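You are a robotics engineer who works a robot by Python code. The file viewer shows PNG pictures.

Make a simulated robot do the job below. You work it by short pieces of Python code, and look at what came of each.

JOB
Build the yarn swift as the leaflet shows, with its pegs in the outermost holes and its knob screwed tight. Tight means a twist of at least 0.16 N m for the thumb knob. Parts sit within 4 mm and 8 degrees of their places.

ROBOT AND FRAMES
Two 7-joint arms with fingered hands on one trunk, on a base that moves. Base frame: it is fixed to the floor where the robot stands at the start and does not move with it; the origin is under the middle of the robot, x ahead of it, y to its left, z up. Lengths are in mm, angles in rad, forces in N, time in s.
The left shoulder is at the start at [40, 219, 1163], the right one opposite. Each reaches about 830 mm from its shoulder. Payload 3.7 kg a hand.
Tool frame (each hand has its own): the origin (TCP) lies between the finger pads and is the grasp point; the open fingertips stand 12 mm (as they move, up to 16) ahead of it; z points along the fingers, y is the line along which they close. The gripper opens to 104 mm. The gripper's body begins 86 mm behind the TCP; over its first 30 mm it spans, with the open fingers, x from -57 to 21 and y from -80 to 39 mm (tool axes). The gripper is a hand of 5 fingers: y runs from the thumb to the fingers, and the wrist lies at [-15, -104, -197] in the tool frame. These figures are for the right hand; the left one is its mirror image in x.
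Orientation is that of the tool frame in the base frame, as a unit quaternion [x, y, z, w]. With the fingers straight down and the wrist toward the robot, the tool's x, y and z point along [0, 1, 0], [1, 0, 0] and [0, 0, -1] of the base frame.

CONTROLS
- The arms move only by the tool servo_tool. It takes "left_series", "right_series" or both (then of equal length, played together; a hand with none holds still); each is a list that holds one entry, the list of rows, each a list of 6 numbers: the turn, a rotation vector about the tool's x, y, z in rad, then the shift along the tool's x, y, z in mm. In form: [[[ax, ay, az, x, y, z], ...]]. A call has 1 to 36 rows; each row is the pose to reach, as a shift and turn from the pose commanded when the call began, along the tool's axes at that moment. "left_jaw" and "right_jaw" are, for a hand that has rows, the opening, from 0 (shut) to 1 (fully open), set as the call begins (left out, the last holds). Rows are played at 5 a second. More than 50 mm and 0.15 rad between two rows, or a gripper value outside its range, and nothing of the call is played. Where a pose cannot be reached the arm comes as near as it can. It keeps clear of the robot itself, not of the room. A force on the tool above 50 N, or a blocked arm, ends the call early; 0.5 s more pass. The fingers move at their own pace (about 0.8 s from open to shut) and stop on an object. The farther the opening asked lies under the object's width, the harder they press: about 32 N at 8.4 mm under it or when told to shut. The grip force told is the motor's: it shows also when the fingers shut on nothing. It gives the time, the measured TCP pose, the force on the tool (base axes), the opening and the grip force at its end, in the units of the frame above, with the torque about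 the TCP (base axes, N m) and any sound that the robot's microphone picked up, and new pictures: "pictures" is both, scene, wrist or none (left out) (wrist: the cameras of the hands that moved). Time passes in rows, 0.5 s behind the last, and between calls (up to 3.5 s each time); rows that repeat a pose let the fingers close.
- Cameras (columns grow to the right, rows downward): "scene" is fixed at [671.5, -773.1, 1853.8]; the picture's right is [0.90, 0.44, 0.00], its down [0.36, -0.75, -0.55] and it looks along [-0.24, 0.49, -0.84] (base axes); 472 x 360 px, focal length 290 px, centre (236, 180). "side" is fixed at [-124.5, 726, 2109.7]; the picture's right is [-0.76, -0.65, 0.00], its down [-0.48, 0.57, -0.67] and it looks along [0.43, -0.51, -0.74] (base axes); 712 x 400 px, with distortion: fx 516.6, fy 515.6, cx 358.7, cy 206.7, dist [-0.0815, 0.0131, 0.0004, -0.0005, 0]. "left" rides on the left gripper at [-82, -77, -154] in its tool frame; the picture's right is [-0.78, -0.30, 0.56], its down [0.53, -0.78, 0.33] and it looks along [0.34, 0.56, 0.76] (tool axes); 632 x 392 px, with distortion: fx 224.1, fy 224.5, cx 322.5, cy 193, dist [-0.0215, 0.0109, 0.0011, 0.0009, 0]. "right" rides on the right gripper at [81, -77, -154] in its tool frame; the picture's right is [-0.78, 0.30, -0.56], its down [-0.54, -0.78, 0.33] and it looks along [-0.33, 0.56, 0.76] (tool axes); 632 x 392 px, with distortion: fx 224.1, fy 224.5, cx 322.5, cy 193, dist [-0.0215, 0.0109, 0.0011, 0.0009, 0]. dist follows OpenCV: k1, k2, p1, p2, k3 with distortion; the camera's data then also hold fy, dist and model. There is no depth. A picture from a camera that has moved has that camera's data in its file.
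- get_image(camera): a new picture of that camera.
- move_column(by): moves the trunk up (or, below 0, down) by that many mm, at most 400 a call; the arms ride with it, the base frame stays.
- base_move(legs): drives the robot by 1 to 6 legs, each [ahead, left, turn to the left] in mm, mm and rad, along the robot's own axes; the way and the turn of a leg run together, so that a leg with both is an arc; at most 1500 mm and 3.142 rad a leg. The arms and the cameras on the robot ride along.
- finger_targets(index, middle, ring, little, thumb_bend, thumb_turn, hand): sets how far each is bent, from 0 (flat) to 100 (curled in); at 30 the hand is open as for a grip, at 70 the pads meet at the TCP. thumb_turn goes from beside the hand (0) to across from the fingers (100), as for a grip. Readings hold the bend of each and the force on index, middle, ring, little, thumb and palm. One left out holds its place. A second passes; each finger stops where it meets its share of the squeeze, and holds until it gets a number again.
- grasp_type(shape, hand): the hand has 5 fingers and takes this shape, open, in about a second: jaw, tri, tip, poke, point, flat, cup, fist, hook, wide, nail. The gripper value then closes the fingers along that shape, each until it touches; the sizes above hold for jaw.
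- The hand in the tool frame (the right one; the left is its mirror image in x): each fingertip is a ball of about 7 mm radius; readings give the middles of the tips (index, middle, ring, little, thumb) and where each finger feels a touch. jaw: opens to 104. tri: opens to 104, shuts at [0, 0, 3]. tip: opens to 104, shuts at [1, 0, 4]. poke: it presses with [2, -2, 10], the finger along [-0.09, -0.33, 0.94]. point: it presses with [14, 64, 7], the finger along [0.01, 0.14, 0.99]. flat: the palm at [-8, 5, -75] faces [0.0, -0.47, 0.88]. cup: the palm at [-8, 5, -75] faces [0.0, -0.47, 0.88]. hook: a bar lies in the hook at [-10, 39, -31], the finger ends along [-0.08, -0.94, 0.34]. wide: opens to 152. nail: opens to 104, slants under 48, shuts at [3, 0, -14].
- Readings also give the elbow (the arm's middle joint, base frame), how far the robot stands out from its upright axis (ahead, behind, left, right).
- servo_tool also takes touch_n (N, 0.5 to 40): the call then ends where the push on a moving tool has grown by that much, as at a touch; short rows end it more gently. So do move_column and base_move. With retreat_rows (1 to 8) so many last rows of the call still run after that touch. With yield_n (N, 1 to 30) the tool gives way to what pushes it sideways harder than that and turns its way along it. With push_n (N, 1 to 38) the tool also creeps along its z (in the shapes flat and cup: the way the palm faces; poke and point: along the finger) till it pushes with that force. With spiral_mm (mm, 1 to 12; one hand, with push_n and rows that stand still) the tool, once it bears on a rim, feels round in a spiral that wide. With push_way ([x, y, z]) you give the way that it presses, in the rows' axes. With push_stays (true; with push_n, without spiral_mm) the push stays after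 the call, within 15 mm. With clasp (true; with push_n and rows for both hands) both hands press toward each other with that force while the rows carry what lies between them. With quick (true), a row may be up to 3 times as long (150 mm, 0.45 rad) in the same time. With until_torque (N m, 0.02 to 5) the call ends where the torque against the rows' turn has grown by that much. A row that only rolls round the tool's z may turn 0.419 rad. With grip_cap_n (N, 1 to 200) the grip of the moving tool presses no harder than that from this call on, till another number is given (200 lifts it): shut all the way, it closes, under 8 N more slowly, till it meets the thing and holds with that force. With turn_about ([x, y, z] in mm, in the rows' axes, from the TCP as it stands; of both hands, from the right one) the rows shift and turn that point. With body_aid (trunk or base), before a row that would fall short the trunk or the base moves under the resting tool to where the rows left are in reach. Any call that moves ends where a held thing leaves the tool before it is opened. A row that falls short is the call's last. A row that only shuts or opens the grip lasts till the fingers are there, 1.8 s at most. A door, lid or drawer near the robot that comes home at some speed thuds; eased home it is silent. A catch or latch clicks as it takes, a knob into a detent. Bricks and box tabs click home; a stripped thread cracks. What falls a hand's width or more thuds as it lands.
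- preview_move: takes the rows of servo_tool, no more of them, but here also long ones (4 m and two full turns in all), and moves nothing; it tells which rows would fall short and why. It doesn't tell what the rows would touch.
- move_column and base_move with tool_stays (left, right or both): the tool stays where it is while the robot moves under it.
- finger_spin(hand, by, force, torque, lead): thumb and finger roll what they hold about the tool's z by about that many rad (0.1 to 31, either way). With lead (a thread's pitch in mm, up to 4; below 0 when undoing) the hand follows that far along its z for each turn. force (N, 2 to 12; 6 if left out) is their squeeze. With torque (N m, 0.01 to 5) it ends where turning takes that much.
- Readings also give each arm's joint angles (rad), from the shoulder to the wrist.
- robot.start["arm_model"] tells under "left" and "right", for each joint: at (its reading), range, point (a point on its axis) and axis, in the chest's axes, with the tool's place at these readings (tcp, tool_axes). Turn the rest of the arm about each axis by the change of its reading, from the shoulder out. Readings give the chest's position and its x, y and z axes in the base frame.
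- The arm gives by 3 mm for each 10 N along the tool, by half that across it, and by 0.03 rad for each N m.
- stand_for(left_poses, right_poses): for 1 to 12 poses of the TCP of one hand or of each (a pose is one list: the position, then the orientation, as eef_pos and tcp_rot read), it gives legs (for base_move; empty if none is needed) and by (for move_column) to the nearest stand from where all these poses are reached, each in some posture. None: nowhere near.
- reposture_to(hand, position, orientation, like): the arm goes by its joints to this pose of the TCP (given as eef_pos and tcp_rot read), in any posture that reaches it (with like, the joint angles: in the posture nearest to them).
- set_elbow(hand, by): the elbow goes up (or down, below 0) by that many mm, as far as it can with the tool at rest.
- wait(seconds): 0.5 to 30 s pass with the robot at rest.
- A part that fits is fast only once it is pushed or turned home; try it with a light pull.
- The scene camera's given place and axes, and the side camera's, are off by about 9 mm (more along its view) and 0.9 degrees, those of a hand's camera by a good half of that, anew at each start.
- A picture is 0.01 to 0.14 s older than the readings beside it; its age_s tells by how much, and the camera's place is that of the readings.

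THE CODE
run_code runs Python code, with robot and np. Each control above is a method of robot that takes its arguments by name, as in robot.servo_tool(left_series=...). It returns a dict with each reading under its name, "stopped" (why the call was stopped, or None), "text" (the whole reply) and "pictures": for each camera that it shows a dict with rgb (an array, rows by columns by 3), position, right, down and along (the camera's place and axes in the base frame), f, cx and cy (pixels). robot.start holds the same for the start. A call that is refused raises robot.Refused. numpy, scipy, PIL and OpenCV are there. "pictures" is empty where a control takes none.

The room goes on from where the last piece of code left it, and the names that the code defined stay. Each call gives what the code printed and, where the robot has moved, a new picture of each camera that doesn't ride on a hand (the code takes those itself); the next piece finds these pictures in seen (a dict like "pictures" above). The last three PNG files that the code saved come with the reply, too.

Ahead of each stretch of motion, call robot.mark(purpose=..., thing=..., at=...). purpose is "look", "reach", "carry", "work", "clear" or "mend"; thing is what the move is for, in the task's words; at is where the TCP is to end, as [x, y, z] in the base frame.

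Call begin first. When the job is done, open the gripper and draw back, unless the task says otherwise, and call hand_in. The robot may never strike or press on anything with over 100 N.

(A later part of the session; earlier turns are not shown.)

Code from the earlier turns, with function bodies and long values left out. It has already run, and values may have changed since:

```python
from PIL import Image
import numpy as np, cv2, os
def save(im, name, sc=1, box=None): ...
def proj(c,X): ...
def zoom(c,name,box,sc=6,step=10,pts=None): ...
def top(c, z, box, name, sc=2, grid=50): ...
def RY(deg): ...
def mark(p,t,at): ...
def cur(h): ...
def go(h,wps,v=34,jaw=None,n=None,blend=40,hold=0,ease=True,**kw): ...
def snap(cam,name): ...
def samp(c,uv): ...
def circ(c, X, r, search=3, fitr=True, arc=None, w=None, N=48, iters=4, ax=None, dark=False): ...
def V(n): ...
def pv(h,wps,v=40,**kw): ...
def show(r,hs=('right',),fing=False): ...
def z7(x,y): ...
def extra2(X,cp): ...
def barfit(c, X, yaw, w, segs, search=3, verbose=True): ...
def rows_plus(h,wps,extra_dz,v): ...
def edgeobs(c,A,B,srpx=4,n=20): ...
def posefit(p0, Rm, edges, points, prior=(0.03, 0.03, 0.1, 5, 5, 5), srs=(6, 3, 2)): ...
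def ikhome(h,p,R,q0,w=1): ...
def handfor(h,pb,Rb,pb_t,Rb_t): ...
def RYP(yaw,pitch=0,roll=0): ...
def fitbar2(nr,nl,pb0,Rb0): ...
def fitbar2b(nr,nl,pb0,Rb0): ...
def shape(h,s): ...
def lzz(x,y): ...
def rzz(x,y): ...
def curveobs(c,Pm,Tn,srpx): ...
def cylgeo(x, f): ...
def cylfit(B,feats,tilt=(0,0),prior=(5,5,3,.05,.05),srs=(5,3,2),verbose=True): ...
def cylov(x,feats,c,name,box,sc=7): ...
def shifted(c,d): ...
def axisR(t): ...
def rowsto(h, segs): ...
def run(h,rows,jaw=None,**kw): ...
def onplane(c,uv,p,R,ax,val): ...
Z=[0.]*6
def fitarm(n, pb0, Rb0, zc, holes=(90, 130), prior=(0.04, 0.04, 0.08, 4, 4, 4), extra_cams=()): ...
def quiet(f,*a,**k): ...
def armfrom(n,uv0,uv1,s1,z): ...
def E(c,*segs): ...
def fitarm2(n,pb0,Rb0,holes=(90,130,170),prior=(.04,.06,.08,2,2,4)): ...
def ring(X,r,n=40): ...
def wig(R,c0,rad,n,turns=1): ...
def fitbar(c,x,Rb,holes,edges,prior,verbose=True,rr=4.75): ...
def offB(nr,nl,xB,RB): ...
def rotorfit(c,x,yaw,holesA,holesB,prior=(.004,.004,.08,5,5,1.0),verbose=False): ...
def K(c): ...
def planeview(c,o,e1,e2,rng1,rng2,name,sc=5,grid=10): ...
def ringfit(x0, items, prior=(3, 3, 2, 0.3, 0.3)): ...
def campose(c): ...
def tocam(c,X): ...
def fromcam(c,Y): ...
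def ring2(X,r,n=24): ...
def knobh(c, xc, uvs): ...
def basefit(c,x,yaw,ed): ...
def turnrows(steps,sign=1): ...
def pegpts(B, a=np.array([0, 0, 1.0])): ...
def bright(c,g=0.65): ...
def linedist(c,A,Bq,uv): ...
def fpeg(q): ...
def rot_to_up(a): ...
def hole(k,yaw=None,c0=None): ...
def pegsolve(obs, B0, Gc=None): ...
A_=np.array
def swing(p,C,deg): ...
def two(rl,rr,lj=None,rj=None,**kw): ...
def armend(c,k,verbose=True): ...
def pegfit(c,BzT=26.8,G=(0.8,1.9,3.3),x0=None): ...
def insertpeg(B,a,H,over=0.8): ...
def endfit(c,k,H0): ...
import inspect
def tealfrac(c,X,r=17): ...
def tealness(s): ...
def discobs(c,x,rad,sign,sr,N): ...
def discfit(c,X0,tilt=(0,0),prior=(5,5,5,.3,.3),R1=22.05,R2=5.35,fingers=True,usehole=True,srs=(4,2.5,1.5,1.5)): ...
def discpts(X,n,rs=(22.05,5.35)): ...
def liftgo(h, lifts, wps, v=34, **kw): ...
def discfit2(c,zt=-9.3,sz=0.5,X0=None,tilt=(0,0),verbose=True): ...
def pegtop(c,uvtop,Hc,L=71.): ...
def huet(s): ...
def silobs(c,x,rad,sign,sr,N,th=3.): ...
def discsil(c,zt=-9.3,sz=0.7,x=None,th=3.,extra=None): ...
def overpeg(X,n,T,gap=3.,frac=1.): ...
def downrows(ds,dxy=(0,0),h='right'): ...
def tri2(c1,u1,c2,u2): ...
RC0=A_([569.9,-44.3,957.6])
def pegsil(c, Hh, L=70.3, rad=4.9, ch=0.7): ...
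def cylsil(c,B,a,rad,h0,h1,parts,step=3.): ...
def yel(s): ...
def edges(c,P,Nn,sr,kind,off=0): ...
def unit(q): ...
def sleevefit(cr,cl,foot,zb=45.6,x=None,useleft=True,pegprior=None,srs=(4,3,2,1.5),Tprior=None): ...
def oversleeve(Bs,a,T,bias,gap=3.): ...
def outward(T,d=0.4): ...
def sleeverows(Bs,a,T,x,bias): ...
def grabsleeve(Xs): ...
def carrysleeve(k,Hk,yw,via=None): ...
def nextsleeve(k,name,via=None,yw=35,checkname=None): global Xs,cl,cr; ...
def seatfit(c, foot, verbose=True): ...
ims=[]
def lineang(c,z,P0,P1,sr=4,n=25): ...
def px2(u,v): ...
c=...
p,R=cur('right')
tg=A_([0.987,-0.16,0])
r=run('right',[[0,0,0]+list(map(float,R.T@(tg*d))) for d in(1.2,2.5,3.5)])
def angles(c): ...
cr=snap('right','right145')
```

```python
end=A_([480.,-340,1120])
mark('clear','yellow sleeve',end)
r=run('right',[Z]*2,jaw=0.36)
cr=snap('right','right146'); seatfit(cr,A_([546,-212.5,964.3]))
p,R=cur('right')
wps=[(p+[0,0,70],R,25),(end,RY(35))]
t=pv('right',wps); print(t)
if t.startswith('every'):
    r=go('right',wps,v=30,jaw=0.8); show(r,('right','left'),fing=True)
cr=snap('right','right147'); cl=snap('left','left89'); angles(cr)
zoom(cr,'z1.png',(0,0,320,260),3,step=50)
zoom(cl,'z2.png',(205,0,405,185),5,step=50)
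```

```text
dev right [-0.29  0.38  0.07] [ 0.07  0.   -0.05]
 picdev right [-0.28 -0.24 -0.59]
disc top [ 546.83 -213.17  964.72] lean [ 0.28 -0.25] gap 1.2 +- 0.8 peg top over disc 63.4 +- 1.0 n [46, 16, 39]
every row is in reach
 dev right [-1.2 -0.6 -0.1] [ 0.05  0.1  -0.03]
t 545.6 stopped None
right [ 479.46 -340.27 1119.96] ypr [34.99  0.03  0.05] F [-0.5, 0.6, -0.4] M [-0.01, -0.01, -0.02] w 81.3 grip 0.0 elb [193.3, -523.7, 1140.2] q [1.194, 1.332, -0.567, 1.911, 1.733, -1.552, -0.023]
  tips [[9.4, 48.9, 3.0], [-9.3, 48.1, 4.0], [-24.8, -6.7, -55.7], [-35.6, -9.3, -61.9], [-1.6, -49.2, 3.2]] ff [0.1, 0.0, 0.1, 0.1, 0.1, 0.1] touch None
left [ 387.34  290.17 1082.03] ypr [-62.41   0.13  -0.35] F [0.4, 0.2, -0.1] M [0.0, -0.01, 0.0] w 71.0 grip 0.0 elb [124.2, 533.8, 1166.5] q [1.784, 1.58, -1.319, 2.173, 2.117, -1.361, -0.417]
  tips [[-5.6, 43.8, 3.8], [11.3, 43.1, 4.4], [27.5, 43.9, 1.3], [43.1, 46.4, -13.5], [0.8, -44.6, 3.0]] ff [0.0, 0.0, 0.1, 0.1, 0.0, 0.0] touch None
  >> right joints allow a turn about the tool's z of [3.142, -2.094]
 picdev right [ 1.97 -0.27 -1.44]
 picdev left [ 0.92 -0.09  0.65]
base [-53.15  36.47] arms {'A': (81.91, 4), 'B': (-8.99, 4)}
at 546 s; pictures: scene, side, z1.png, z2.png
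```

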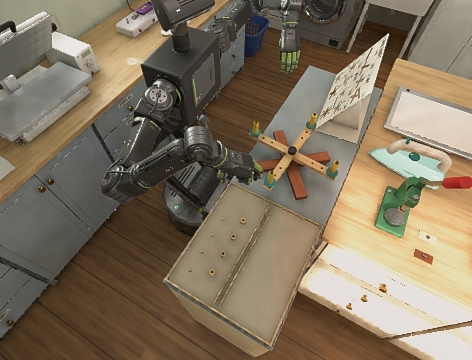

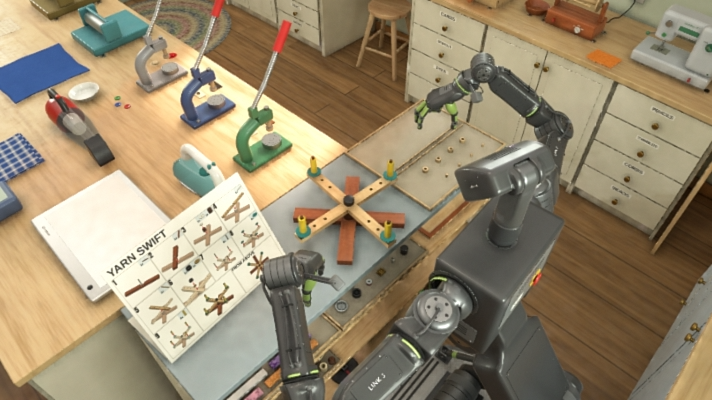

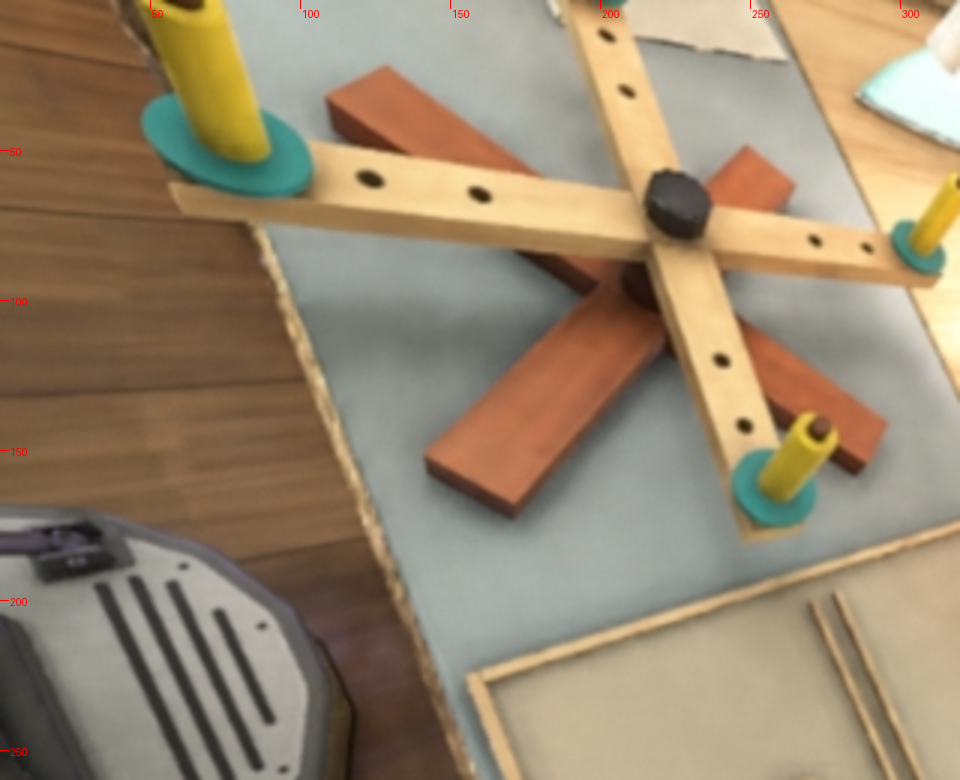

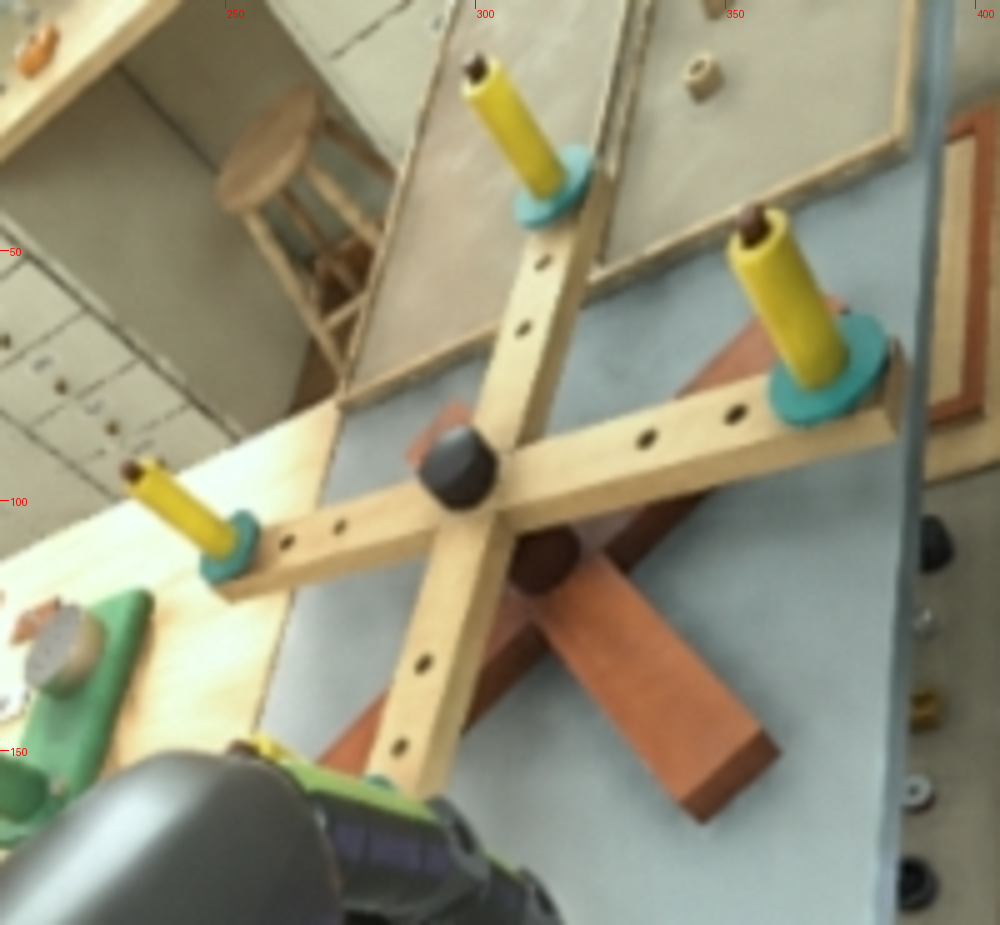

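```python
s0=robot.start['pictures']; 
now={k:robot.get_image(camera=k)['pictures'][k]['rgb'] for k in('scene','side')}
a0=np.asarray(s0['side']['rgb']).astype(np.uint8); a1=np.asarray(now['side']).astype(np.uint8)
Image.fromarray(np.vstack([a0,a1])).resize((996,1120),Image.BICUBIC).save('z1.png')
b0=np.asarray(s0['scene']['rgb']).astype(np.uint8); b1=np.asarray(now['scene']).astype(np.uint8)
Image.fromarray(np.hstack([b0,b1])).resize((1416,540),Image.BICUBIC).save('z2.png')
Image.fromarray(a1[140:370,90:420]).resize((1320,920),Image.BICUBIC).save('z3.png')
```

```text
at 546 s; pictures: z1.png, z2.png, z3.png
```

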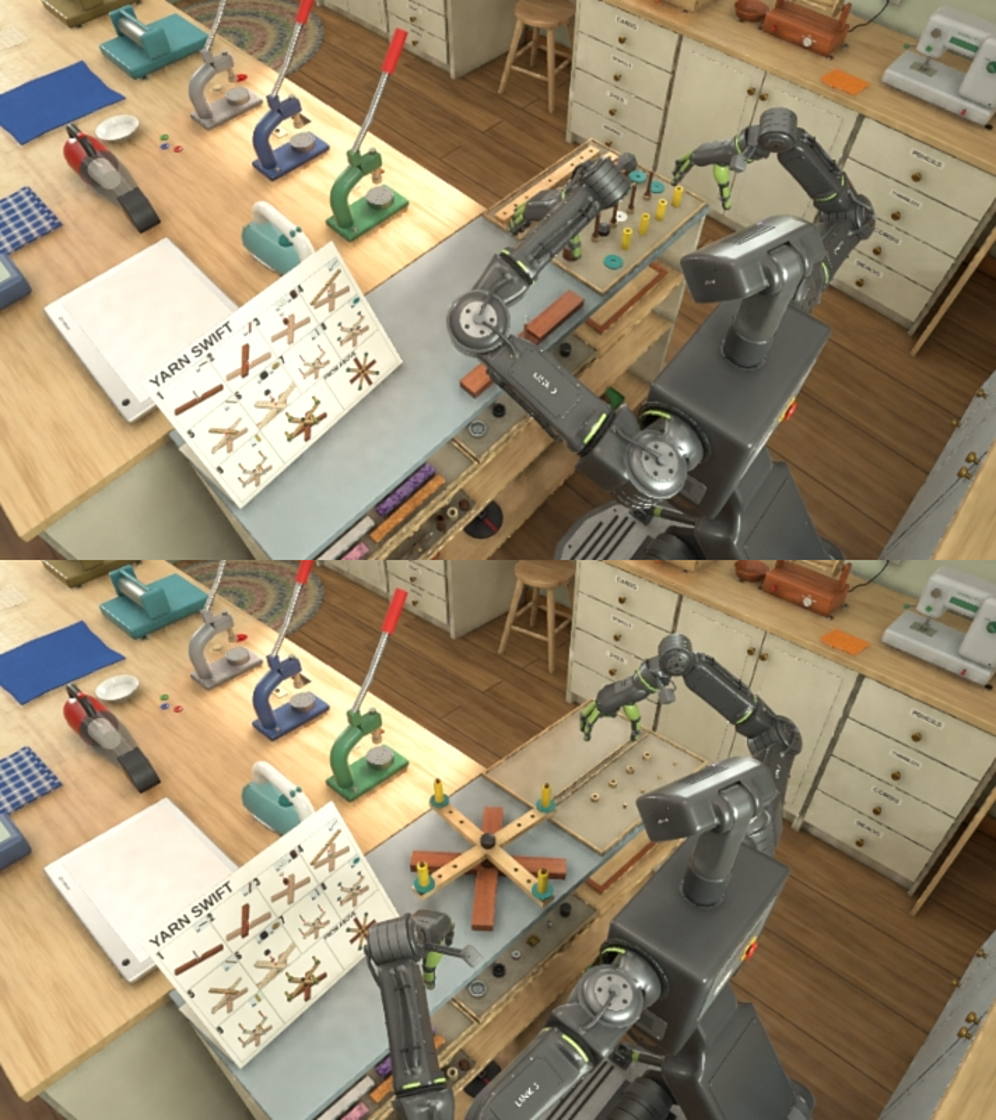

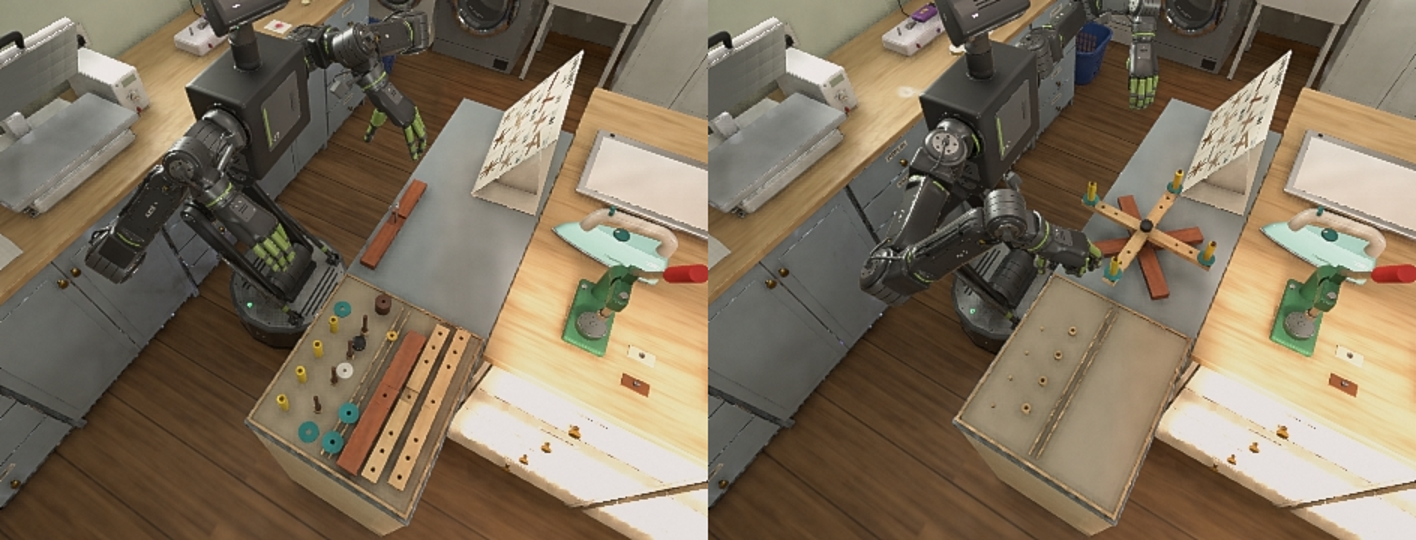

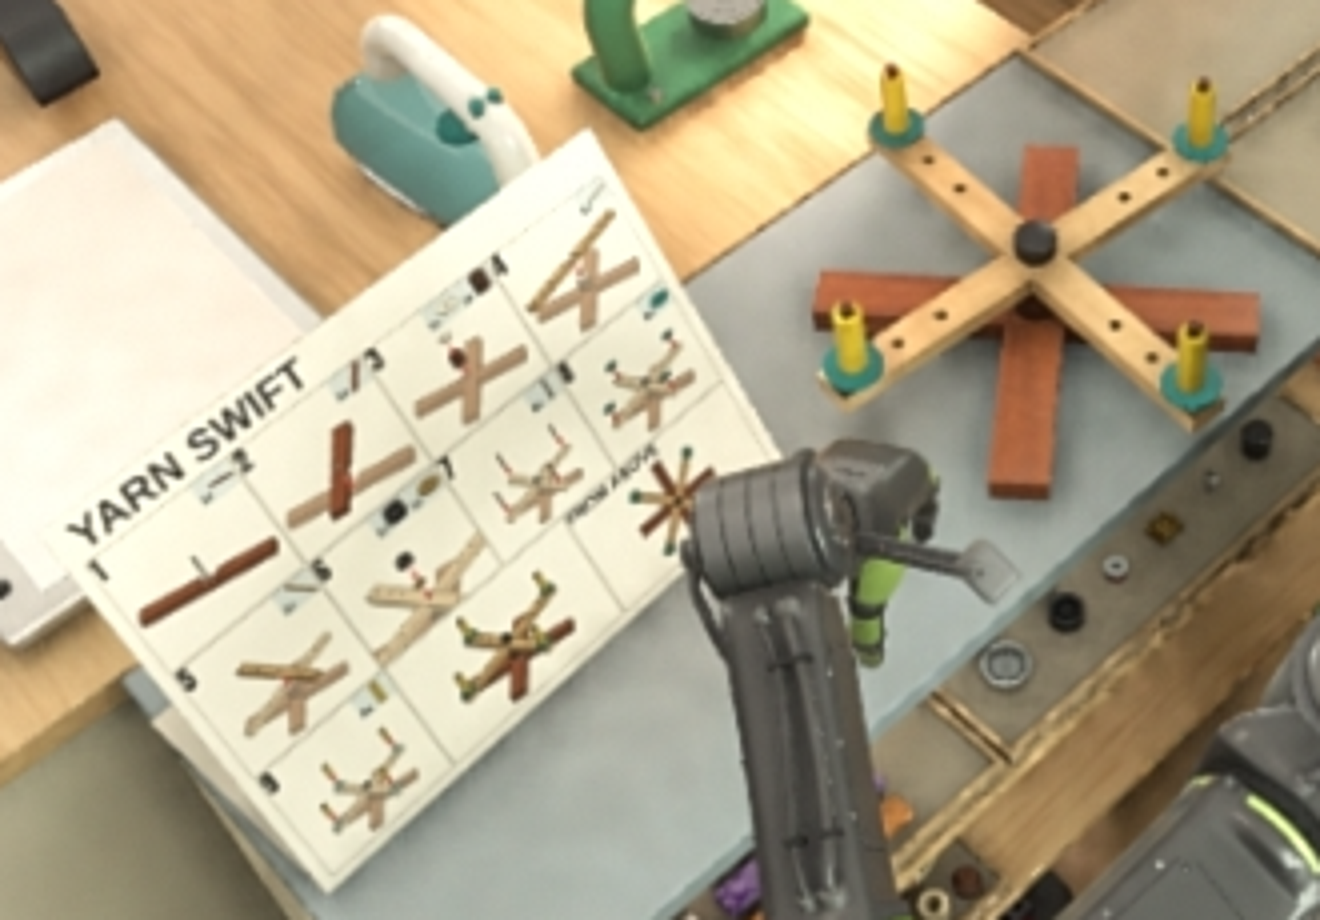

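Request:
hand_in()

```text
Handed in.
```

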